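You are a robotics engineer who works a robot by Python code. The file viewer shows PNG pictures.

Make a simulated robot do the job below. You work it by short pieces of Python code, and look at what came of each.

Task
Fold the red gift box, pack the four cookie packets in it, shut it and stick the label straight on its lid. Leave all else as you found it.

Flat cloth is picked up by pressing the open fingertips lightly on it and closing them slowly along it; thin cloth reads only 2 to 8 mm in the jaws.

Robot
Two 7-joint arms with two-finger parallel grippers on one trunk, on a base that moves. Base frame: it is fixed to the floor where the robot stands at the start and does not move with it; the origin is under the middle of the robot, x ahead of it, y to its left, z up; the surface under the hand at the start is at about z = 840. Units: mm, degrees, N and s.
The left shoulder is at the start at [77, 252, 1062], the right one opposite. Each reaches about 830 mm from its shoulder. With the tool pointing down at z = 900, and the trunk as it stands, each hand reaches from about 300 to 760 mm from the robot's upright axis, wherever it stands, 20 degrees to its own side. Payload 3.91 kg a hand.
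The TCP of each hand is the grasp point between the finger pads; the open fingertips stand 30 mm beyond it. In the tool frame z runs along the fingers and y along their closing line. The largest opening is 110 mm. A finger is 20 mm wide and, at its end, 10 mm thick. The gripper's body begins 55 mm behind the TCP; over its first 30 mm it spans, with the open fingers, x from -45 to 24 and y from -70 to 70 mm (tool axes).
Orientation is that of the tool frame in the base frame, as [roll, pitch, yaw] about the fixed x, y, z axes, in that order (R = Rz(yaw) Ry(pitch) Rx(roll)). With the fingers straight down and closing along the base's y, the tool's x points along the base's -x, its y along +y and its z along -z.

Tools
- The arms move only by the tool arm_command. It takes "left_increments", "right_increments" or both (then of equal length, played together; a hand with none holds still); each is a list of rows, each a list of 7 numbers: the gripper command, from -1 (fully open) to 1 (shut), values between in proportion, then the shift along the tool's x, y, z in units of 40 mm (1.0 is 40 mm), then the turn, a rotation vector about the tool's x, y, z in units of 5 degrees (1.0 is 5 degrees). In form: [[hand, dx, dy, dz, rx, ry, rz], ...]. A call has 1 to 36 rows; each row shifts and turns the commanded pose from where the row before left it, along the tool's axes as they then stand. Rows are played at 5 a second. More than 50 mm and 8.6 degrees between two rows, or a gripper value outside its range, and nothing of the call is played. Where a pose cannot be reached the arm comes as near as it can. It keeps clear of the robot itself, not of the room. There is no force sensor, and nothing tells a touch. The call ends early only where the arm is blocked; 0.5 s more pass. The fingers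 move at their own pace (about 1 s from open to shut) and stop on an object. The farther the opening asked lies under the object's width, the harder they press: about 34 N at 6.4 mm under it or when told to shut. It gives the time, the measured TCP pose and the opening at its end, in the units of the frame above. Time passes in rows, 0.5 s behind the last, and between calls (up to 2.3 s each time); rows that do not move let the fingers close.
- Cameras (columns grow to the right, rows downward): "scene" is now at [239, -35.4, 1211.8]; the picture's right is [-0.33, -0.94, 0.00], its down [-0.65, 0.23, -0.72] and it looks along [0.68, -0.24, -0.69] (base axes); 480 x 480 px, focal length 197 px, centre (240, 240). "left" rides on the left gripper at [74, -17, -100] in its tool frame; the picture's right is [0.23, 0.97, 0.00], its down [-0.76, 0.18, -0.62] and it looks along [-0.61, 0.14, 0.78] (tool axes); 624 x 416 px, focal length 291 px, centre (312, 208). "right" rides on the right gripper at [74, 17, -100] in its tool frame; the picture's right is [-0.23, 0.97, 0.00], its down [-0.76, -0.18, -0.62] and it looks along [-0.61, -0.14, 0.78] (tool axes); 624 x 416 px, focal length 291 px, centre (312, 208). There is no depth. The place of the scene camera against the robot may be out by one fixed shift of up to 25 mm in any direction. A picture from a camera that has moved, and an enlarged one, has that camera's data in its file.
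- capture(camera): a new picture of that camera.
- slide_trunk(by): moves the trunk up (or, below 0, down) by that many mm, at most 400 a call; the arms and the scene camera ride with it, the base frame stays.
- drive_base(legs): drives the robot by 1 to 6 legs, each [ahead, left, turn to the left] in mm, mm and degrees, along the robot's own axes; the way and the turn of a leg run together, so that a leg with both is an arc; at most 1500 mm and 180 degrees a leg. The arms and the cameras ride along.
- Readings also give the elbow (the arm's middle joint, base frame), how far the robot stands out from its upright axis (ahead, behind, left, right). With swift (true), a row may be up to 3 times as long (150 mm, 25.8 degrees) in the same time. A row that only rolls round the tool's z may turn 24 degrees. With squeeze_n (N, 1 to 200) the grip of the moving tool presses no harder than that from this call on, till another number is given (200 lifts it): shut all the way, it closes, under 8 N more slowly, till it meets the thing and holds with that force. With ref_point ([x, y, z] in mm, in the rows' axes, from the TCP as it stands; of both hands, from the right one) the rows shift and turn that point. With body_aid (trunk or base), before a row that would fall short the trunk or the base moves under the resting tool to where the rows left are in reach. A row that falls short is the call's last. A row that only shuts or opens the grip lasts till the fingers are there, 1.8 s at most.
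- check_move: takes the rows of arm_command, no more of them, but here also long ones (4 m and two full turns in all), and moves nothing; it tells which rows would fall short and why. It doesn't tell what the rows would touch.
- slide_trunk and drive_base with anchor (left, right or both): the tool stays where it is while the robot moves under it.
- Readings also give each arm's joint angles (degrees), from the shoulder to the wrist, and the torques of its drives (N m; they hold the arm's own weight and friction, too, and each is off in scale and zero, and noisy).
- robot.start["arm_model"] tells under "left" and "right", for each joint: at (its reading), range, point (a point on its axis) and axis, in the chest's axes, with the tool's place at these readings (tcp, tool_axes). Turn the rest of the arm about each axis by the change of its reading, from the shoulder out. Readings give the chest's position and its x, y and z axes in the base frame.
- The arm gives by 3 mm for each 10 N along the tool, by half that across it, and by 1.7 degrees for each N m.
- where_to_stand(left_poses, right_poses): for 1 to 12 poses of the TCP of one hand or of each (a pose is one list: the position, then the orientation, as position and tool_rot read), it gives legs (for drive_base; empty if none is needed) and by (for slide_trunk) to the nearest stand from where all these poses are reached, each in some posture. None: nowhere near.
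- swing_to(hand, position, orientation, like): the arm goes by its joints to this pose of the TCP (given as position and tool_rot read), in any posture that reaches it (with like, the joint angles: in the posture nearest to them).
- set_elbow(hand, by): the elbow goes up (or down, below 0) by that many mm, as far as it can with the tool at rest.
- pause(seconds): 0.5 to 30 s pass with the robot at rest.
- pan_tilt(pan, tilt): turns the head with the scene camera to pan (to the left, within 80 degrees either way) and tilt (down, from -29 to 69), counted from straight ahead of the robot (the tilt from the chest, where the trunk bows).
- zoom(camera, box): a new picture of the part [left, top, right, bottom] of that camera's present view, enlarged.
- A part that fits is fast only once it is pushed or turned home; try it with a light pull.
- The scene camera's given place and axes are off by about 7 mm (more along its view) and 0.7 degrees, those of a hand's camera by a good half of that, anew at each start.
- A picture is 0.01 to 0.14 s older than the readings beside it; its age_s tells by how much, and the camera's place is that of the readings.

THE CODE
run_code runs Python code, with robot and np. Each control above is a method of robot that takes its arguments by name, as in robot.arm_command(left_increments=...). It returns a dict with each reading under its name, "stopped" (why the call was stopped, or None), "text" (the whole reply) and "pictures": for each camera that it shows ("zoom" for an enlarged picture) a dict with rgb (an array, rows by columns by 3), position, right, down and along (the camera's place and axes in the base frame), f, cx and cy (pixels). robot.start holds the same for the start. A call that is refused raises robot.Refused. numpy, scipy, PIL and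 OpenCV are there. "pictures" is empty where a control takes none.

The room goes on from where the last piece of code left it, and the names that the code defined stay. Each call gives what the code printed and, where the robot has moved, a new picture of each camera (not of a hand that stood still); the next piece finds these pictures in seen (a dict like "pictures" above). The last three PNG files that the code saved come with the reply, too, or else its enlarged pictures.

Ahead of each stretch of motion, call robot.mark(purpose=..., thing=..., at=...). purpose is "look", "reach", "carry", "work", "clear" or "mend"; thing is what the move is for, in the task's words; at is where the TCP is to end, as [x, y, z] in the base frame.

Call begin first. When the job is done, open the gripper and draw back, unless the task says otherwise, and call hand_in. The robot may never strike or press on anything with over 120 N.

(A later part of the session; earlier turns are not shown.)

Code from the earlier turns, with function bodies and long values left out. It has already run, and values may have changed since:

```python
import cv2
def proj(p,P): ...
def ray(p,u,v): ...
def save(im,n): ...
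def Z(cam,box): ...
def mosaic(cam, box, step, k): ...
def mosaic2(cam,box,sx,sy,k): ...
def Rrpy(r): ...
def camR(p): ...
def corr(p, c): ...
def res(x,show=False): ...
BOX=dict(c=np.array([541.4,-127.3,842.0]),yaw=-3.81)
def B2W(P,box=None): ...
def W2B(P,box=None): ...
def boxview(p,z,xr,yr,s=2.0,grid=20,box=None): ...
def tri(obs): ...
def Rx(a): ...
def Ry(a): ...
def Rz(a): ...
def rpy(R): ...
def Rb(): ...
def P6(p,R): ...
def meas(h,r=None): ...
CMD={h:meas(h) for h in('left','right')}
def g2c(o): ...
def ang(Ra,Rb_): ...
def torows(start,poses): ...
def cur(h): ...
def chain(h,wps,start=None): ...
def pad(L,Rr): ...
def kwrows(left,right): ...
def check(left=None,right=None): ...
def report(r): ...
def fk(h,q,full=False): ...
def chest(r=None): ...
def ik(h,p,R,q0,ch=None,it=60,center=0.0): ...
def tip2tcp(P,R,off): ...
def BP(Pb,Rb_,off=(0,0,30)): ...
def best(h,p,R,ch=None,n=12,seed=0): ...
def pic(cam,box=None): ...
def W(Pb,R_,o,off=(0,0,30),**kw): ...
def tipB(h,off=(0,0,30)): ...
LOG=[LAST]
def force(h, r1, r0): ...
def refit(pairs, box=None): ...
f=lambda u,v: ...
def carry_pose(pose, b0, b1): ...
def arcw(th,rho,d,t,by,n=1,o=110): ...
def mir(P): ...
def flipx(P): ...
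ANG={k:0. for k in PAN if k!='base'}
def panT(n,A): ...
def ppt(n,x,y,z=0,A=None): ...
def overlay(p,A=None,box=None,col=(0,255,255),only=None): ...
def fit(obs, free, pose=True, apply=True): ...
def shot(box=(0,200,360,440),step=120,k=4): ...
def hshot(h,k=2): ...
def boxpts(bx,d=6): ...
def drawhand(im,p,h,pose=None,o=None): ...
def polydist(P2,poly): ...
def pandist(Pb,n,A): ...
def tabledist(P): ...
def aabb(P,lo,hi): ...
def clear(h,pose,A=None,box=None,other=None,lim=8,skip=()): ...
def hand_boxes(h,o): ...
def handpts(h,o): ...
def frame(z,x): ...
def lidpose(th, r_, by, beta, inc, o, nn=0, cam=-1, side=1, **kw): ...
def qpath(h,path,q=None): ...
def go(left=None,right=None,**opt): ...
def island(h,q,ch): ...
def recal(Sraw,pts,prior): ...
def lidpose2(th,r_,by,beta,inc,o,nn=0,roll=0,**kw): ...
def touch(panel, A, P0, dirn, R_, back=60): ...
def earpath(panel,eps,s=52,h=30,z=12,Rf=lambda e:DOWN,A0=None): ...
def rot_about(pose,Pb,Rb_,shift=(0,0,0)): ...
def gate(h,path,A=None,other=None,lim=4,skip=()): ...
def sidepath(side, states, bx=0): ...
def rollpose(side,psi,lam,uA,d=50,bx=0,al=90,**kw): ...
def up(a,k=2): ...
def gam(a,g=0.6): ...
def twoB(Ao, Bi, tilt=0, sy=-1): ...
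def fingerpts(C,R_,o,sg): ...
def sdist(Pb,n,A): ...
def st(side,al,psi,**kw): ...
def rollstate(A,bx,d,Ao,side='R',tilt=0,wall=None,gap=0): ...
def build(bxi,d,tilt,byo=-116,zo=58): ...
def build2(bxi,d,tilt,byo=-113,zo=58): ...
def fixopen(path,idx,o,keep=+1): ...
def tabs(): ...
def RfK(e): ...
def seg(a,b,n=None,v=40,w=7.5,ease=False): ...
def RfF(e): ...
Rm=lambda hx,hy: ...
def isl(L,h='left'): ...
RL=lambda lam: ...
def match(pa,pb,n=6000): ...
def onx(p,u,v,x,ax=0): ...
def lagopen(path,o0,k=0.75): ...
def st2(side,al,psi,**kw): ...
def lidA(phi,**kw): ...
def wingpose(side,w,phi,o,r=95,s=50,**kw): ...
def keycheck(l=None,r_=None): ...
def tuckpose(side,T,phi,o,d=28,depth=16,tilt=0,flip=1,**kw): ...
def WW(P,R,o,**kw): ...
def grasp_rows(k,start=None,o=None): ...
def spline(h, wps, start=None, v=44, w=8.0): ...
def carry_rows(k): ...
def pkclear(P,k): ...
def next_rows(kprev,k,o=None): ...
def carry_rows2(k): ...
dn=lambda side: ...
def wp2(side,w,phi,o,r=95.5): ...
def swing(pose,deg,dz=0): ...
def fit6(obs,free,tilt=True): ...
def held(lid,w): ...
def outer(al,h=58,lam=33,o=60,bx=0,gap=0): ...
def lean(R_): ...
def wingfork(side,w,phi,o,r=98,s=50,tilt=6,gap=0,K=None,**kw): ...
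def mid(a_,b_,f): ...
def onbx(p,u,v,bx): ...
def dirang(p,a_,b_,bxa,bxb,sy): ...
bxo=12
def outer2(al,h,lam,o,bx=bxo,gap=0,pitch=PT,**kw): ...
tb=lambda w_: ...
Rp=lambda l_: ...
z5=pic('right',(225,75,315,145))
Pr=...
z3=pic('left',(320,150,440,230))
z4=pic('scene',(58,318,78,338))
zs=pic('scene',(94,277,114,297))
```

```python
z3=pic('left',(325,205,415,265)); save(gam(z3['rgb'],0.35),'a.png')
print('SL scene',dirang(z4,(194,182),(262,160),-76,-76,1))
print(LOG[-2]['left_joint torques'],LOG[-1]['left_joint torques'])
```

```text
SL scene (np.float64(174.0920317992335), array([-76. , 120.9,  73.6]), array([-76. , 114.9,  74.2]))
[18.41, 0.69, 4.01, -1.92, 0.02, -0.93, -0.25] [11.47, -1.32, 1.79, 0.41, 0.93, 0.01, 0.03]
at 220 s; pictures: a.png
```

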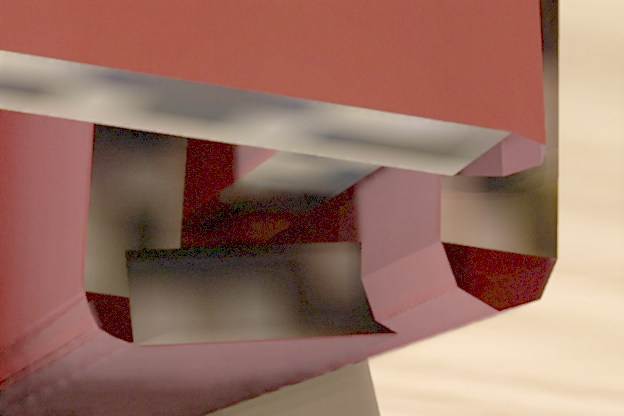

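```python
print('SL',dirang(z3,(395,333),(134,343),-76,-76,1),dirang(z3,(359,241),(126,251),-76,-76,1))
print('IL',dirang(z3,(84,290),(93,124),-76,-75.8,1),'OL',dirang(z3,(559,0),(557,258),-80.3,-80.3,1))
```

```text
SL (np.float64(170.57154676017976), array([-76. , 120.4,  72.9]), array([-76. , 114.5,  73.9])) (np.float64(169.79594411550823), array([-76. , 119.5,  70.9]), array([-76. , 114.2,  71.9]))
IL (np.float64(269.89584005160685), array([-76. , 113.3,  72.9]), array([-75.8, 113.3,  69.1])) OL (np.float64(90.93155814422099), array([-80.3, 122.1,  66.2]), array([-80.3, 122. ,  71.8]))
at 220 s; pictures: none, as the robot has not moved
```

```python
Pr=[W((bxo,120,-0.5),Rp(3.5),9)[:3],W((bxo,120.3,-4),Rp(4.5),9)[:3]]
r=go(Pr); print(tipB('left'),tipB('right'), r['left_joint torques'])
z3=pic('left',(325,205,415,265)); save(gam(z3['rgb'],0.35),'a.png')
z4=pic('scene',(58,318,78,338)); save(gam(z4['rgb'],0.45),'b.png')
zs=pic('scene',(94,277,114,297)); save(gam(zs['rgb'],0.6),'c.png')
```

```text
left B [ -6.3 119.4  38. ] meas-cmd [-1.9  1.  16.9] rot [-2.   0.7 -0.5] open 10.6 q [137.3, 41.4, -110.8, 123.8, 59.9, -73.3, 87.2]
right B [ -19.1 -121.4   44.4] meas-cmd [ 1.2 -0.9  4.3] rot [-0.2  0.2 -0. ] open 9.0 q [141.6, 22.9, -110.5, 108.3, 89.0, -71.4, 85.5]
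t 221.3 stopped None chest [58.8, -300.8, 1070.8]
[  9.8 120.4  12.7] [ -11.9 -121.5   15.3] [4.06, -2.45, -0.72, 0.52, 1.47, 0.44, -0.07]
at 221 s; pictures: scene, a.png, b.png, c.png
```

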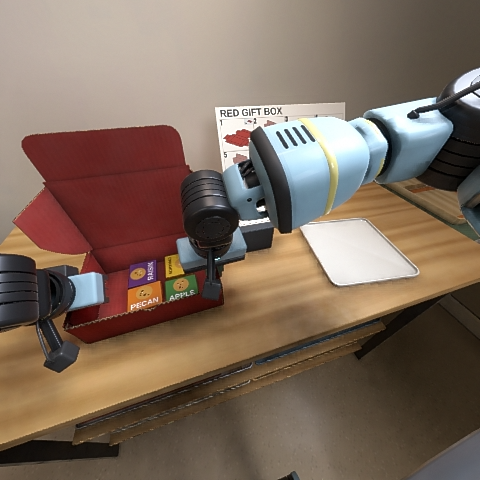

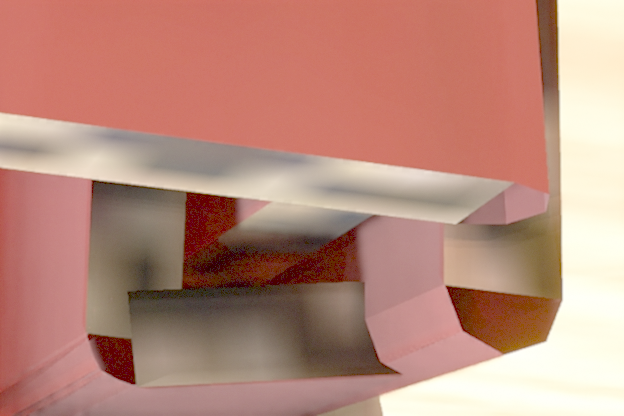

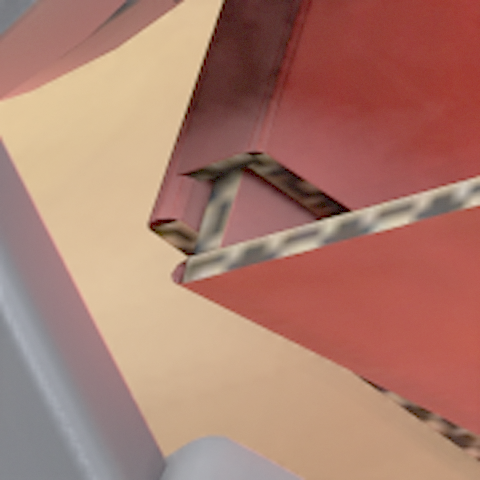

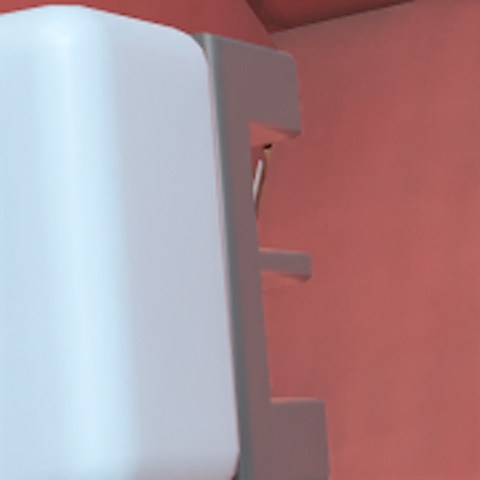

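```python
z6=pic('left',(290,215,410,295)); save(gam(z6['rgb'],0.35),'a.png')
im=np.ascontiguousarray(gam(z6['rgb'],0.35))
pm,Rm=meas('left')
for x_,col in[(21,(0,255,0)),(24,(255,255,0))]:
    P=np.array([pm+Rm@[x_,y_,-55] for y_ in(-30,30)]); uv=proj(z6,P); cv2.line(im,tuple(np.round(uv[0]).astype(int)),tuple(np.round(uv[1]).astype(int)),col,1)
print('cam B',W2B(z6['position']),'rail',W2B(pm+Rm@[21,0,-55]))
A_,B_=dirang(z3,(400,373),(137,385),-76,-76,1)[1:]; print(dirang(z3,(400,373),(137,385),-76,-76,1))
for bx in(-76,-66,-56,-46,-36,-16,24):
    uv=proj(z6,B2W([(bx,B_[1],B_[2])]))[0]; cv2.drawMarker(im,tuple(np.round(uv).astype(int)),(0,255,255),cv2.MARKER_CROSS,7,1)
save(im,'b.png')
```

```text
cam B [-118.82  103.29   80.62] rail [-53.43 118.22  73.2 ]
(np.float64(171.47912607287827), array([-76. , 121.8,  72.4]), array([-76. , 115.7,  73.3]))
at 221 s; pictures: a.png, b.png
```

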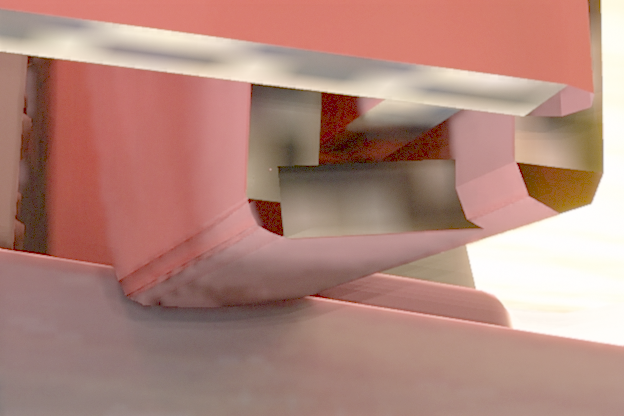

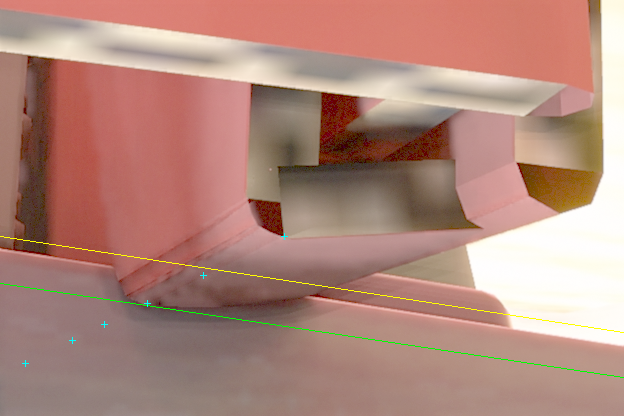

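```python
p_,R_=CMD['left']
r=go([(p_,R_,23.)]); print(tipB('left'),tipB('right'), r['left_joint torques'])
z3=pic('left',(310,205,430,285)); save(gam(z3['rgb'],0.35),'a.png')
z4=pic('scene',(58,318,78,338)); save(gam(z4['rgb'],0.45),'b.png')
zs=pic('scene',(88,277,120,322)); save(gam(zs['rgb'],0.6),'c.png')
```

```text
left B [ -4.8 119.2  36.1] meas-cmd [-0.4  0.9 15. ] rot [-1.1  1.4 -0.5] open 23.0 q [137.4, 41.0, -110.9, 123.3, 60.8, -73.9, 86.5]
right B [ -19.2 -121.4   44.4] meas-cmd [ 1.1 -0.9  4.3] rot [-0.2  0.2 -0. ] open 9.0 q [141.6, 22.9, -110.5, 108.3, 89.0, -71.4, 85.5]
t 221.9 stopped None chest [58.8, -300.8, 1070.8]
[ 11.  120.5  10.6] [ -12.  -121.5   15.3] [6.22, -2.38, -0.25, 0.88, 1.16, 0.55, 0.19]
at 222 s; pictures: scene, left, a.png, b.png, c.png
```

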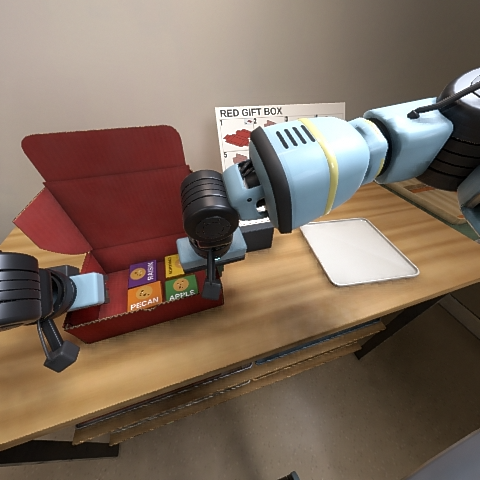

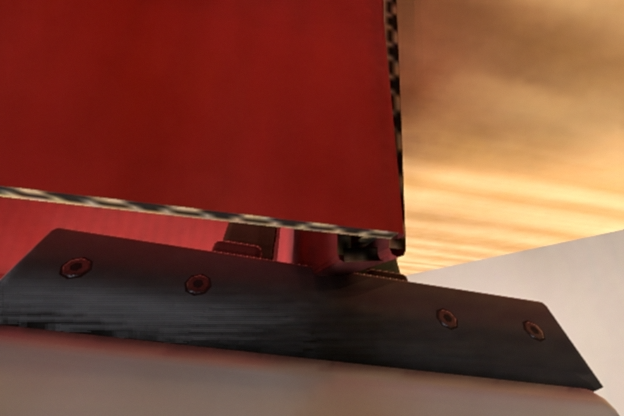

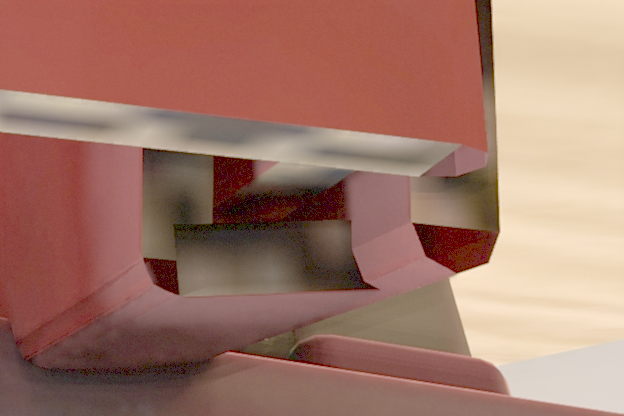

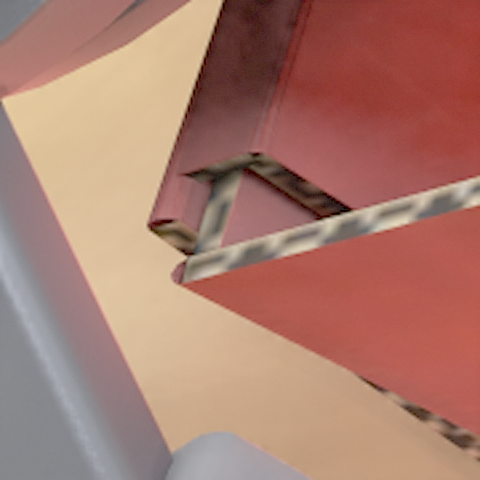

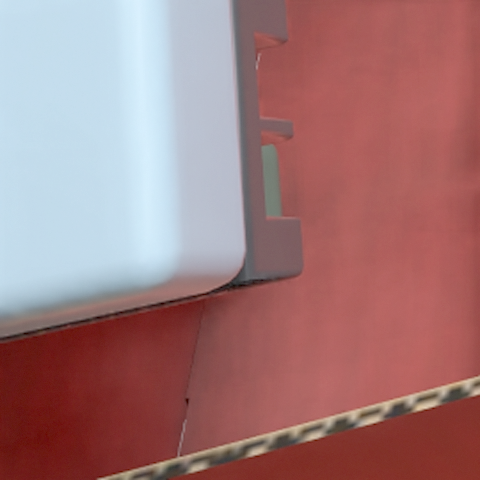

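```python
zs=pic('scene',(89,303,109,323)); save(gam(zs['rgb'],0.5),'a.png')
zr=pic('scene',(200,268,220,288)); save(gam(zr['rgb'],0.5),'b.png')
print(dirang(z3,(378,290),(179,295),-76,-76,1),dirang(z3,(490,0),(499,233),-80.3,-80.3,1))
hr=pic('right'); save(gam(hr['rgb'],0.6),'c.png')
```

```text
(np.float64(173.47873152937402), array([-76. , 120.2,  72.7]), array([-76. , 114.2,  73.4])) (np.float64(90.55100728288872), array([-80.3, 121.8,  65. ]), array([-80.3, 121.8,  71.7]))
at 222 s; pictures: a.png, b.png, c.png
```

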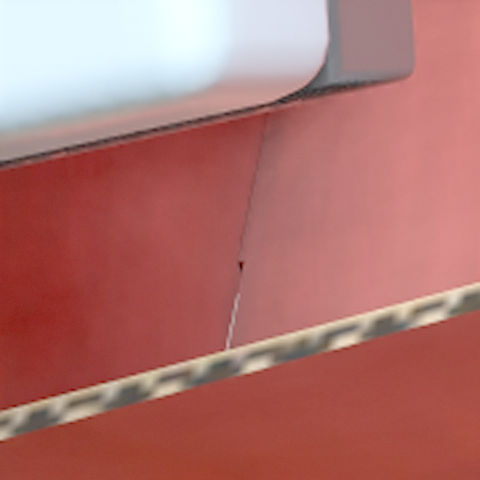

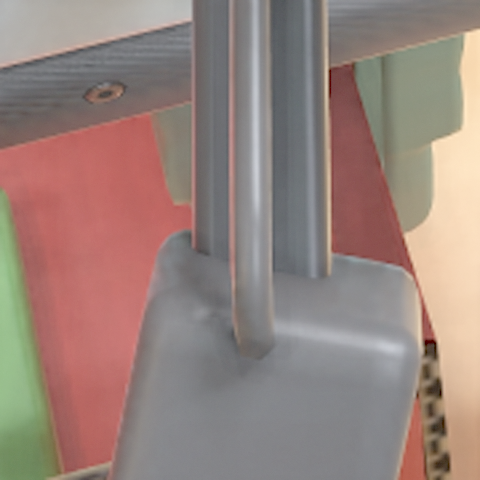

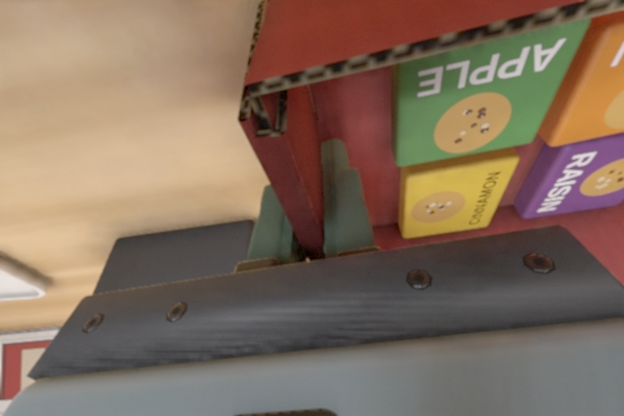

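```python
Up=[W((bxo,120.3,z),Rp(l_),23)[:3] for z,l_ in[(1,4.3),(6,4),(11,3.5),(16,3),(27,2)]]
robot.mark(purpose='clear',thing='left side wall of the red gift box',at=[float(v) for v in Up[-1][0]])
r=go(Up); print(tipB('left'),tipB('right'), r['left_joint torques'])
z3=pic('left',(325,125,425,205)); save(gam(z3['rgb'],0.35),'a.png')
z4=pic('scene',(58,318,78,338)); save(gam(z4['rgb'],0.45),'b.png')
zs=pic('scene',(84,277,124,322)); save(gam(zs['rgb'],0.6),'c.png')
```

```text
left B [ -5.2 119.8  54.8] meas-cmd [-0.8  0.4  2.7] rot [-0.2  0.1 -0.1] open 23.0 q [138.4, 42.6, -109.0, 124.4, 61.3, -74.2, 86.5]
right B [ -19.2 -121.4   44.4] meas-cmd [ 1.1 -0.9  4.3] rot [-0.2  0.2 -0. ] open 9.0 q [141.7, 22.9, -110.4, 108.6, 89.0, -71.5, 85.7]
t 224.0 stopped None chest [60.1, -299.7, 1069.8]
[ 11.1 120.5  29.6] [ -12.  -121.5   15.3] [22.25, 0.54, 6.04, -1.02, -0.53, -0.03, 0.02]
at 224 s; pictures: scene, left, a.png, b.png, c.png
```

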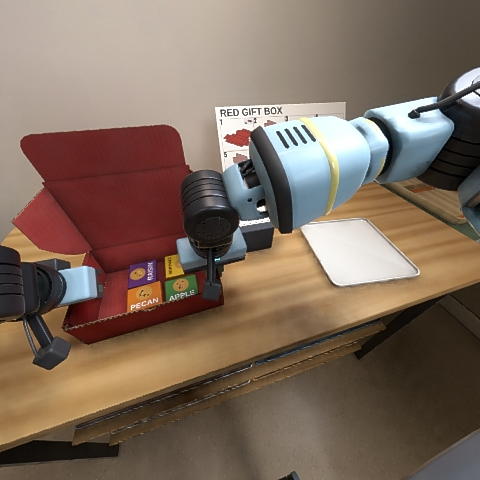

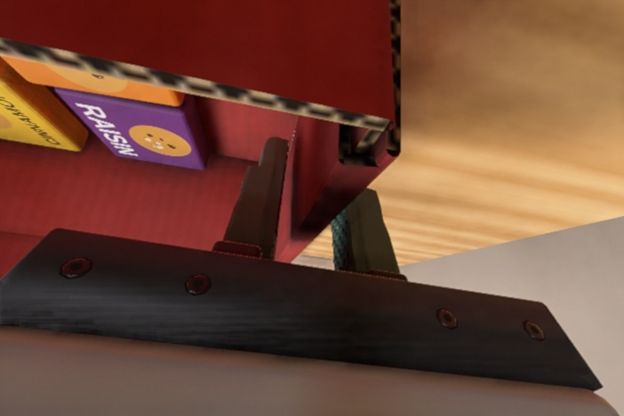

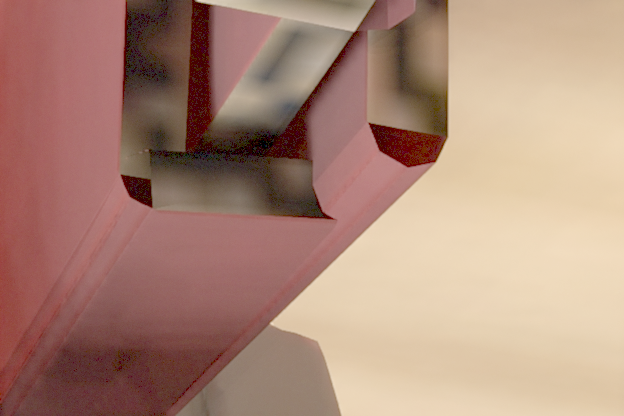

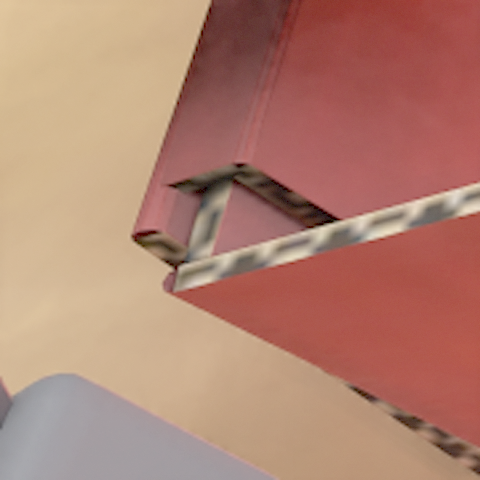

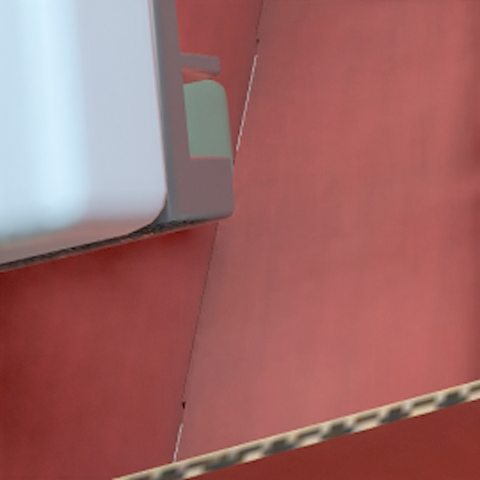

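```python
print(dirang(z3,(335,219),(153,208),-76,-76,1),dirang(z3,(311,160),(150,150),-76,-76,1),dirang(z3,(448,0),(447,136),-80.3,-80.3,1))
print('scene',dirang(z4,(168,185),(236,163),-76,-76,1))
zs=pic('scene',(94,277,114,297)); save(gam(zs['rgb'],0.6),'a.png')
```

```text
(np.float64(173.00479993021204), array([-76. , 120.5,  73.5]), array([-76. , 114.6,  74.2])) (np.float64(172.65691496004908), array([-76. , 119.6,  71.5]), array([-76. , 114.4,  72.2])) (np.float64(90.63597941134263), array([-80.3, 122.1,  67.9]), array([-80.3, 122.1,  72.5]))
scene (np.float64(174.06654155883749), array([-76. , 121.2,  73.4]), array([-76. , 115.3,  74. ]))
at 224 s; pictures: a.png
```

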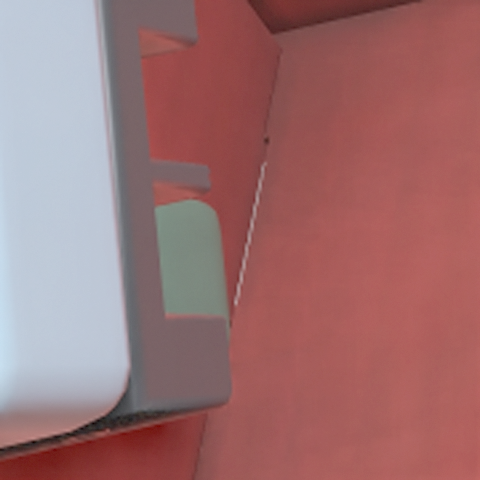

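```python
ANG.update(SL=83,IL=97)
cR=cur('right'); R0=(meas('right')[0]+[0,0,-2],cR[1],17.)
Rr=[R0]+chain('right',[W((bxo,-121.3,22),Rp(-1.5),17,n=3)],start=R0)
Rr+=[W((bxo,-121.3,21),Rp(-2.5),8.5)[:3]]+[W((bxo,y_,z),Rp(l_),8.5)[:3] for y_,z,l_ in[(-121.3,14,-2.5),(-121.3,8,-2.5),(-121.5,2,-3.5),(-121.8,-4,-4.5)]]
gate('right',Rr[:4],lim=2,other=cur('left'))
robot.mark(purpose='work',thing='right side wall of the red gift box (press its tabs home)',at=[float(v) for v in Rr[-1][0]])
r=go(None,Rr); print(tipB('right'), r['right_joint torques'])
if not r['stopped']:
    p_,R_=CMD['right']; r=go(None,[(p_,R_,23.)]); print(tipB('right'), r['right_joint torques'])
hr=pic('right'); save(gam(hr['rgb'],0.6),'a.png')
z5=pic('right',(194,205,314,285)); save(gam(z5['rgb'],0.35),'b.png')
```

```text
right 0 {'tip-IR': 0.2, 'fing-IR': 1.0}
right 1 {'tip-IR': 0.2, 'fing-IR': 1.2}
right 2 {'tip-IR': 0.2, 'fing-IR': 1.4}
right 3 {'tip-IR': 0.3, 'fing-IR': 1.6}
left B [ -6.  120.1  55.2] meas-cmd [-1.6  0.7  3.1] rot [-0.2 -0.  -0. ] open 23.0 q [138.0, 42.5, -109.2, 124.3, 61.0, -74.0, 86.7]
right B [  -3.4 -122.2   38.3] meas-cmd [ 1.  -2.4 17.2] rot [2.  0.  0.6] open 10.4 q [142.5, 20.7, -115.7, 116.1, 65.2, -71.6, 101.3]
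t 226.2 stopped None chest [58.0, -301.7, 1072.8]
[  13.  -123.2   13.1] [-0.99, -3.92, -2.79, 2.29, 2.41, 1.15, -0.3]
left B [ -5.7 120.3  55.1] meas-cmd [-1.3  0.9  3. ] rot [-0.2 -0.  -0. ] open 23.0 q [138.0, 42.5, -109.1, 124.3, 61.0, -74.0, 86.7]
right B [  -5.  -120.4   36. ] meas-cmd [-0.6 -0.6 14.9] rot [1.2 1.9 0.7] open 23.2 q [142.4, 20.5, -115.6, 115.3, 67.5, -71.6, 99.6]
t 226.7 stopped None chest [58.4, -301.5, 1072.6]
[  10.5 -121.7   10.3] [1.44, -4.25, -0.43, 1.59, 1.13, 1.18, 0.21]
at 227 s; pictures: scene, right, a.png, b.png
```

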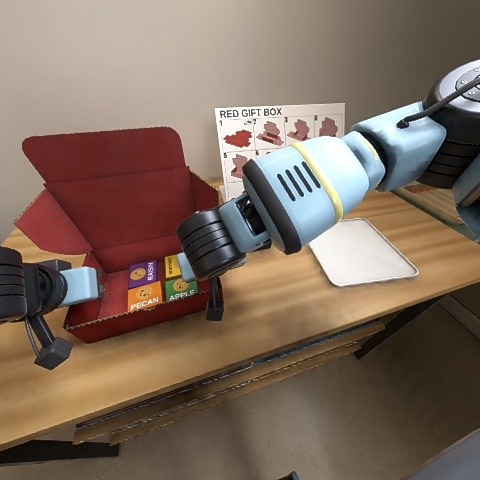

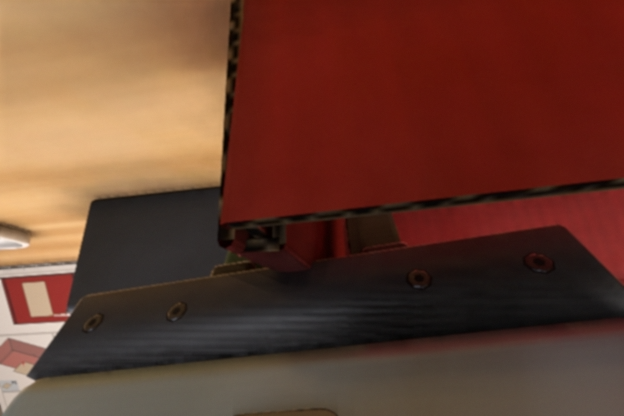

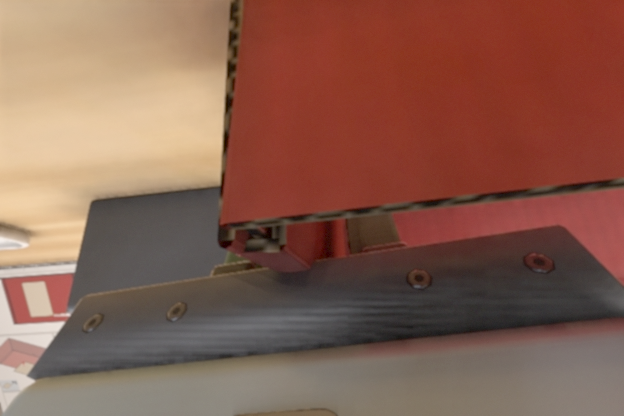

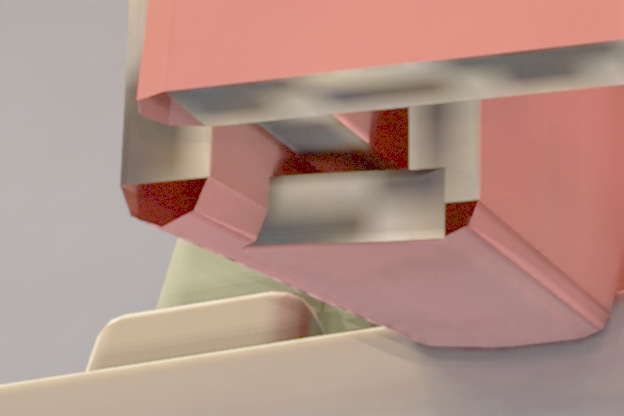

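```python
print(dirang(z5,(248,245),(444,238),-76,-76,-1),dirang(z5,(272,177),(444,168),-76,-76,-1))
ANG.update(SR=83,IR=97,WL=50,WR=49,lid=5,K=85)
BOX['c'][1]-=0.6
Up=[W((bxo,-121.2,z),Rp(-l_),23)[:3] for z,l_ in[(2,4.3),(8,4),(14,3.5),(27,2)]]
hovL=wingfork('L',50,90,26,r=143,gap=11)[:3]; hovR=wingfork('R',49,90,26,r=143,gap=11)[:3]
cL=cur('left')
def rise(h,st_,hov,sy):
    return spline(h,[WW(B2W((-2,sy*120.5,62)),mid(st_[1],hov[1],0.04),24),WW(B2W((-12,sy*121,100)),mid(st_[1],hov[1],0.15),26),WW(B2W((-6,sy*133,180)),mid(st_[1],hov[1],0.6),26),WW(B2W((18,sy*142,219)),mid(st_[1],hov[1],0.9),26),hov],start=st_,v=42,w=8)
Rr=Up+rise('right',Up[-1],hovR,-1); L=[cL]*len(Up)+rise('left',cL,hovL,1)
gate('left',L[4:],lim=4); gate('right',Rr[4:],lim=4); print(len(L),len(Rr))
keycheck(L,Rr)
```

```text
(np.float64(176.8908612963529), array([ -76. , -123.4,   73.5]), array([ -76. , -117.6,   73.9])) (np.float64(177.36816487226062), array([ -76. , -122.7,   71.6]), array([ -76. , -117.6,   71.9]))
12 12
    every row is in reach
at 227 s; pictures: scene
```

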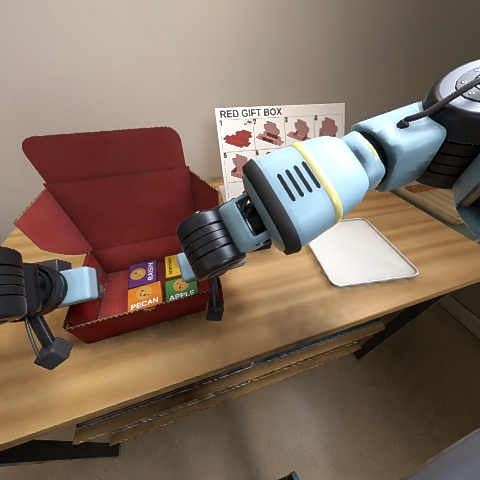

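```python
robot.mark(purpose='reach',thing='wings of the lid of the red gift box',at=[float(v) for v in hovR[0]])
r=go(L,Rr); print(tipB('left'),tipB('right'))
a=shot((0,120,240,360),80,6); save(overlay(a),'c.png')
z1=pic('left',(56,62,166,156)); save(gam(z1['rgb'],0.45),'a.png')
z2=pic('right',(470,55,580,155)); save(gam(z2['rgb'],0.45),'b.png')
```

```text
left B [ 46.3 148.3 246.9] meas-cmd [1.9 2.4 2.8] rot [-0.4 -0.   0.1] open 25.3 q [149.3, 33.8, -94.6, 80.1, 110.0, -97.7, 7.1]
right B [  48.5 -147.9  242.5] meas-cmd [ 3.5 -1.3 -1.6] rot [-0.3  0.   0.3] open 25.2 q [148.7, 20.9, -94.1, 75.7, 111.0, -95.6, 15.4]
t 230.5 stopped None chest [60.9, -301.8, 1073.3]
[ 48.7 146.1 217.1] [  50.9 -146.   212.7]
at 230 s; pictures: scene, right, left, c.png, a.png, b.png
```

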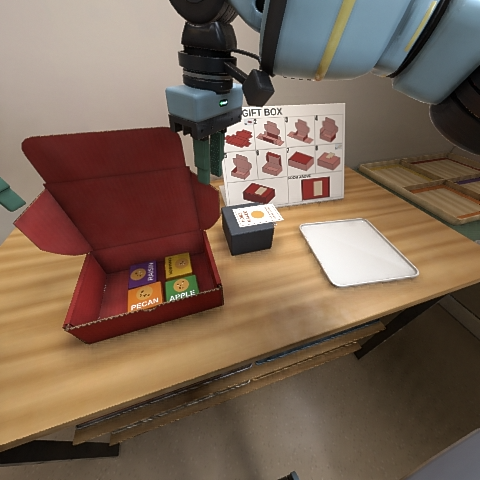

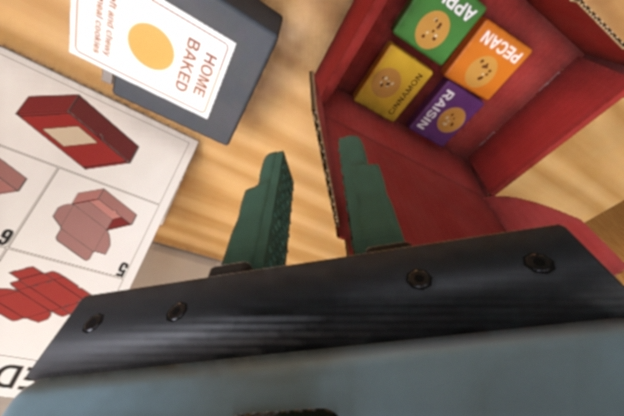

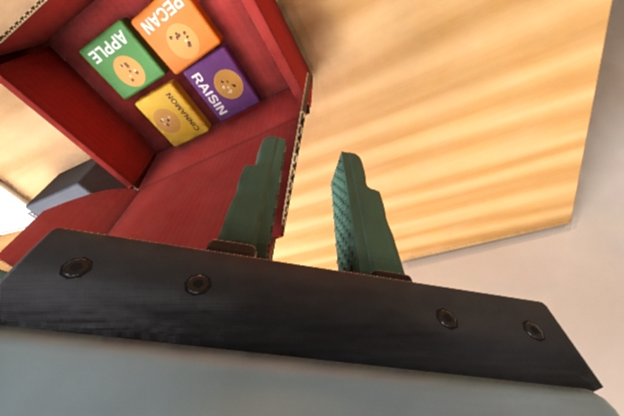

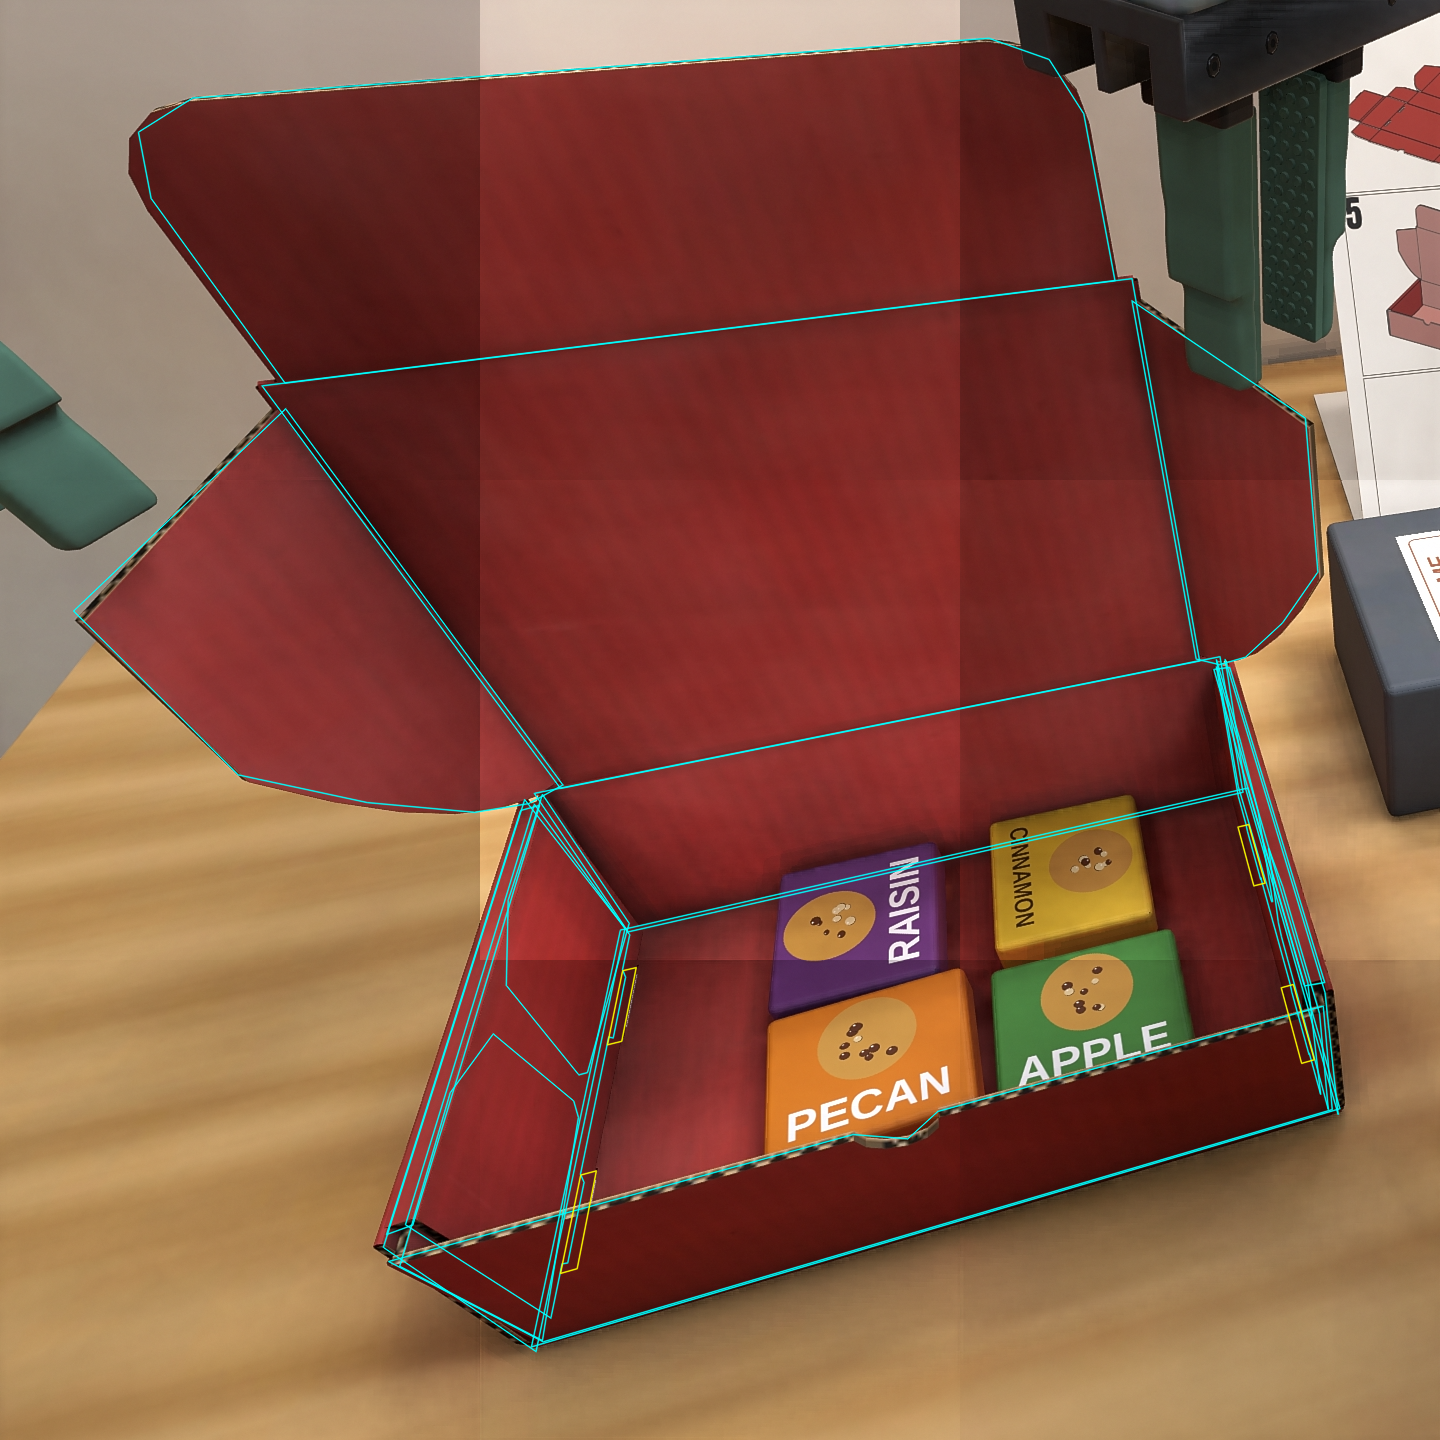

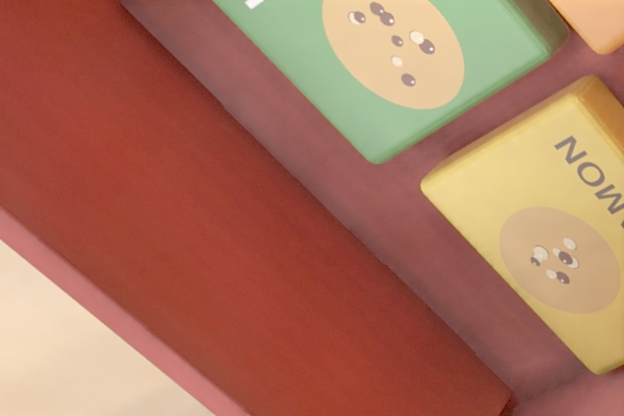

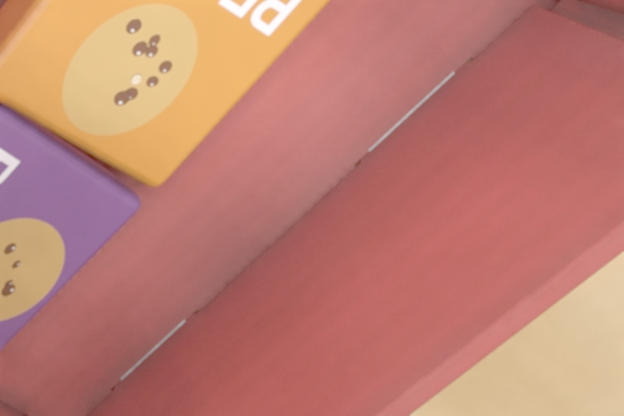

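```python
z4=pic('scene',(58,318,78,338)); save(gam(z4['rgb'],0.45),'a.png')
zr=pic('scene',(210,275,230,295)); save(gam(zr['rgb'],0.45),'b.png')
z2=pic('right',(530,62,580,100)); save(gam(z2['rgb'],0.45),'c.png')
```

```text
at 230 s; pictures: a.png, b.png, c.png
```

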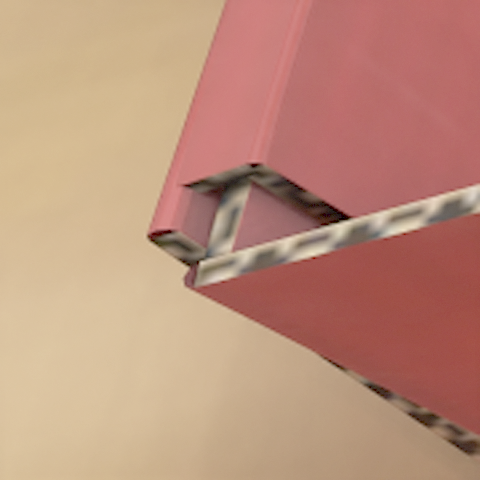

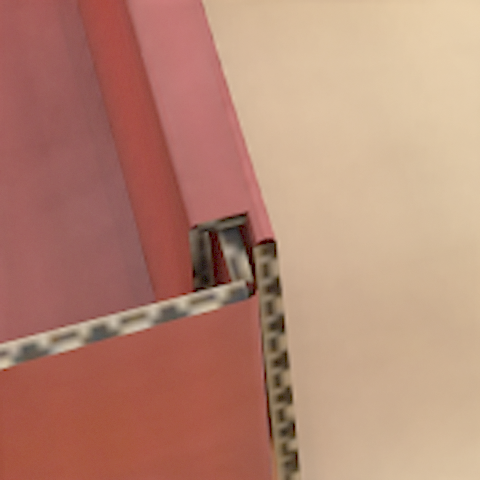

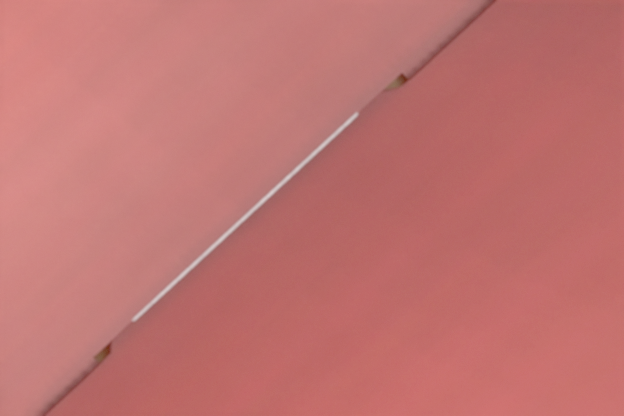

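```python
ANG.update(WL=52,WR=48.5,SL=83,IL=97,SR=87,IR=93)
OFF={'left':np.array([1.5,1.8,2.0]),'right':np.array([2.5,-1.0,-1.0])}
def wf(side,w,phi,gap=0,r=98,o=26):
    p,R,o_=wingfork(side,w,phi,o,r=r,s=47,gap=gap)[:3]
    return (p-OFF['left' if side=='L' else 'right'],R,o_)
L=[wf('L',52,90,9,122),wf('L',52,90,4,98)]; Rr=[wf('R',48.5,90,9,122),wf('R',48.5,90,4,98)]
As=[lidA(90),lidA(90)]
for wl,wr,phi in[(56,54,90.5),(63,62,92.5),(70,69.5,94.5),(77.5,77,95),(85,85,95),(92.5,92.5,94.5),(99,99,93)]:
    L.append(wf('L',wl,phi)); Rr.append(wf('R',wr,phi)); As.append(lidA(phi,WL=wl,WR=wr))
sk=[(k,n) for k in('tip','fing') for n in('WL','WR')]
for l,rr,A_ in zip(L,Rr,As): print(tb(l),tb(rr),clear('left',l,A_,other=rr,lim=9,skip=sk),clear('right',rr,A_,lim=9,skip=sk))
robot.mark(purpose='work',thing='wings of the lid of the red gift box (fold in)',at=[float(v) for v in Rr[-1][0]])
r=go(L,Rr); print(tipB('left'),tipB('right'),r['left_joint torques'],r['right_joint torques'])
ANG.update(lidA(93,WL=96,WR=96))
a=shot((0,120,240,360),80,6); save(overlay(a),'c.png')
hl=hshot('left'); save(overlay(hl),'a.png')
hr=hshot('right'); save(overlay(hr),'b.png')
```

```text
[ 45.4 137.3 191.2] [  46.1 -140.5  194.2] {} {}
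[ 42.3 133.4 167.2] [  42.8 -136.7  170.2] {} {}
[ 39.4 127.1 167.6] [  39.  -129.5  170.6] {} {}
[ 41.2 121.4 169.2] [  40.3 -123.1  172.2] {} {}
[ 43.7 115.6 170.7] [  42.7 -116.9  173.7] {} {}
[ 44.2 109.3 171.1] [  43.2 -110.6  174.1] {} {}
[ 44.8 103.  171. ] [  43.7 -103.9  174. ] {} {}
[ 45.2  96.8 170.6] [ 44.2 -97.7 173.6] {} {}
[ 44.4  91.7 169.4] [ 43.3 -92.5 172.4] {'xbox-T': 7.4} {'xbox-T': 8.6}
left B [ 43.4  93.4 201.6] meas-cmd [0.5 2.3 2.2] rot [-0.5 -0.1  0.3] open 26.0 q [149.0, 26.0, -101.7, 81.6, 110.8, -92.8, 62.3]
right B [ 43.6 -93.2 200.4] meas-cmd [ 1.8 -1.1 -2. ] rot [-0.2  0.2 -0. ] open 26.0 q [148.4, 11.4, -101.3, 72.4, 113.2, -92.2, 68.8]
t 232.7 stopped None chest [60.9, -301.4, 1076.1]
[ 45.   93.7 171.6] [ 45.  -93.8 170.4] [26.81, 0.12, 5.98, -3.33, 0.32, 0.07, -0.05] [17.96, -0.3, 7.82, -2.54, 0.24, 0.27, 0.16]
at 233 s; pictures: scene, right, left, c.png, a.png, b.png
```

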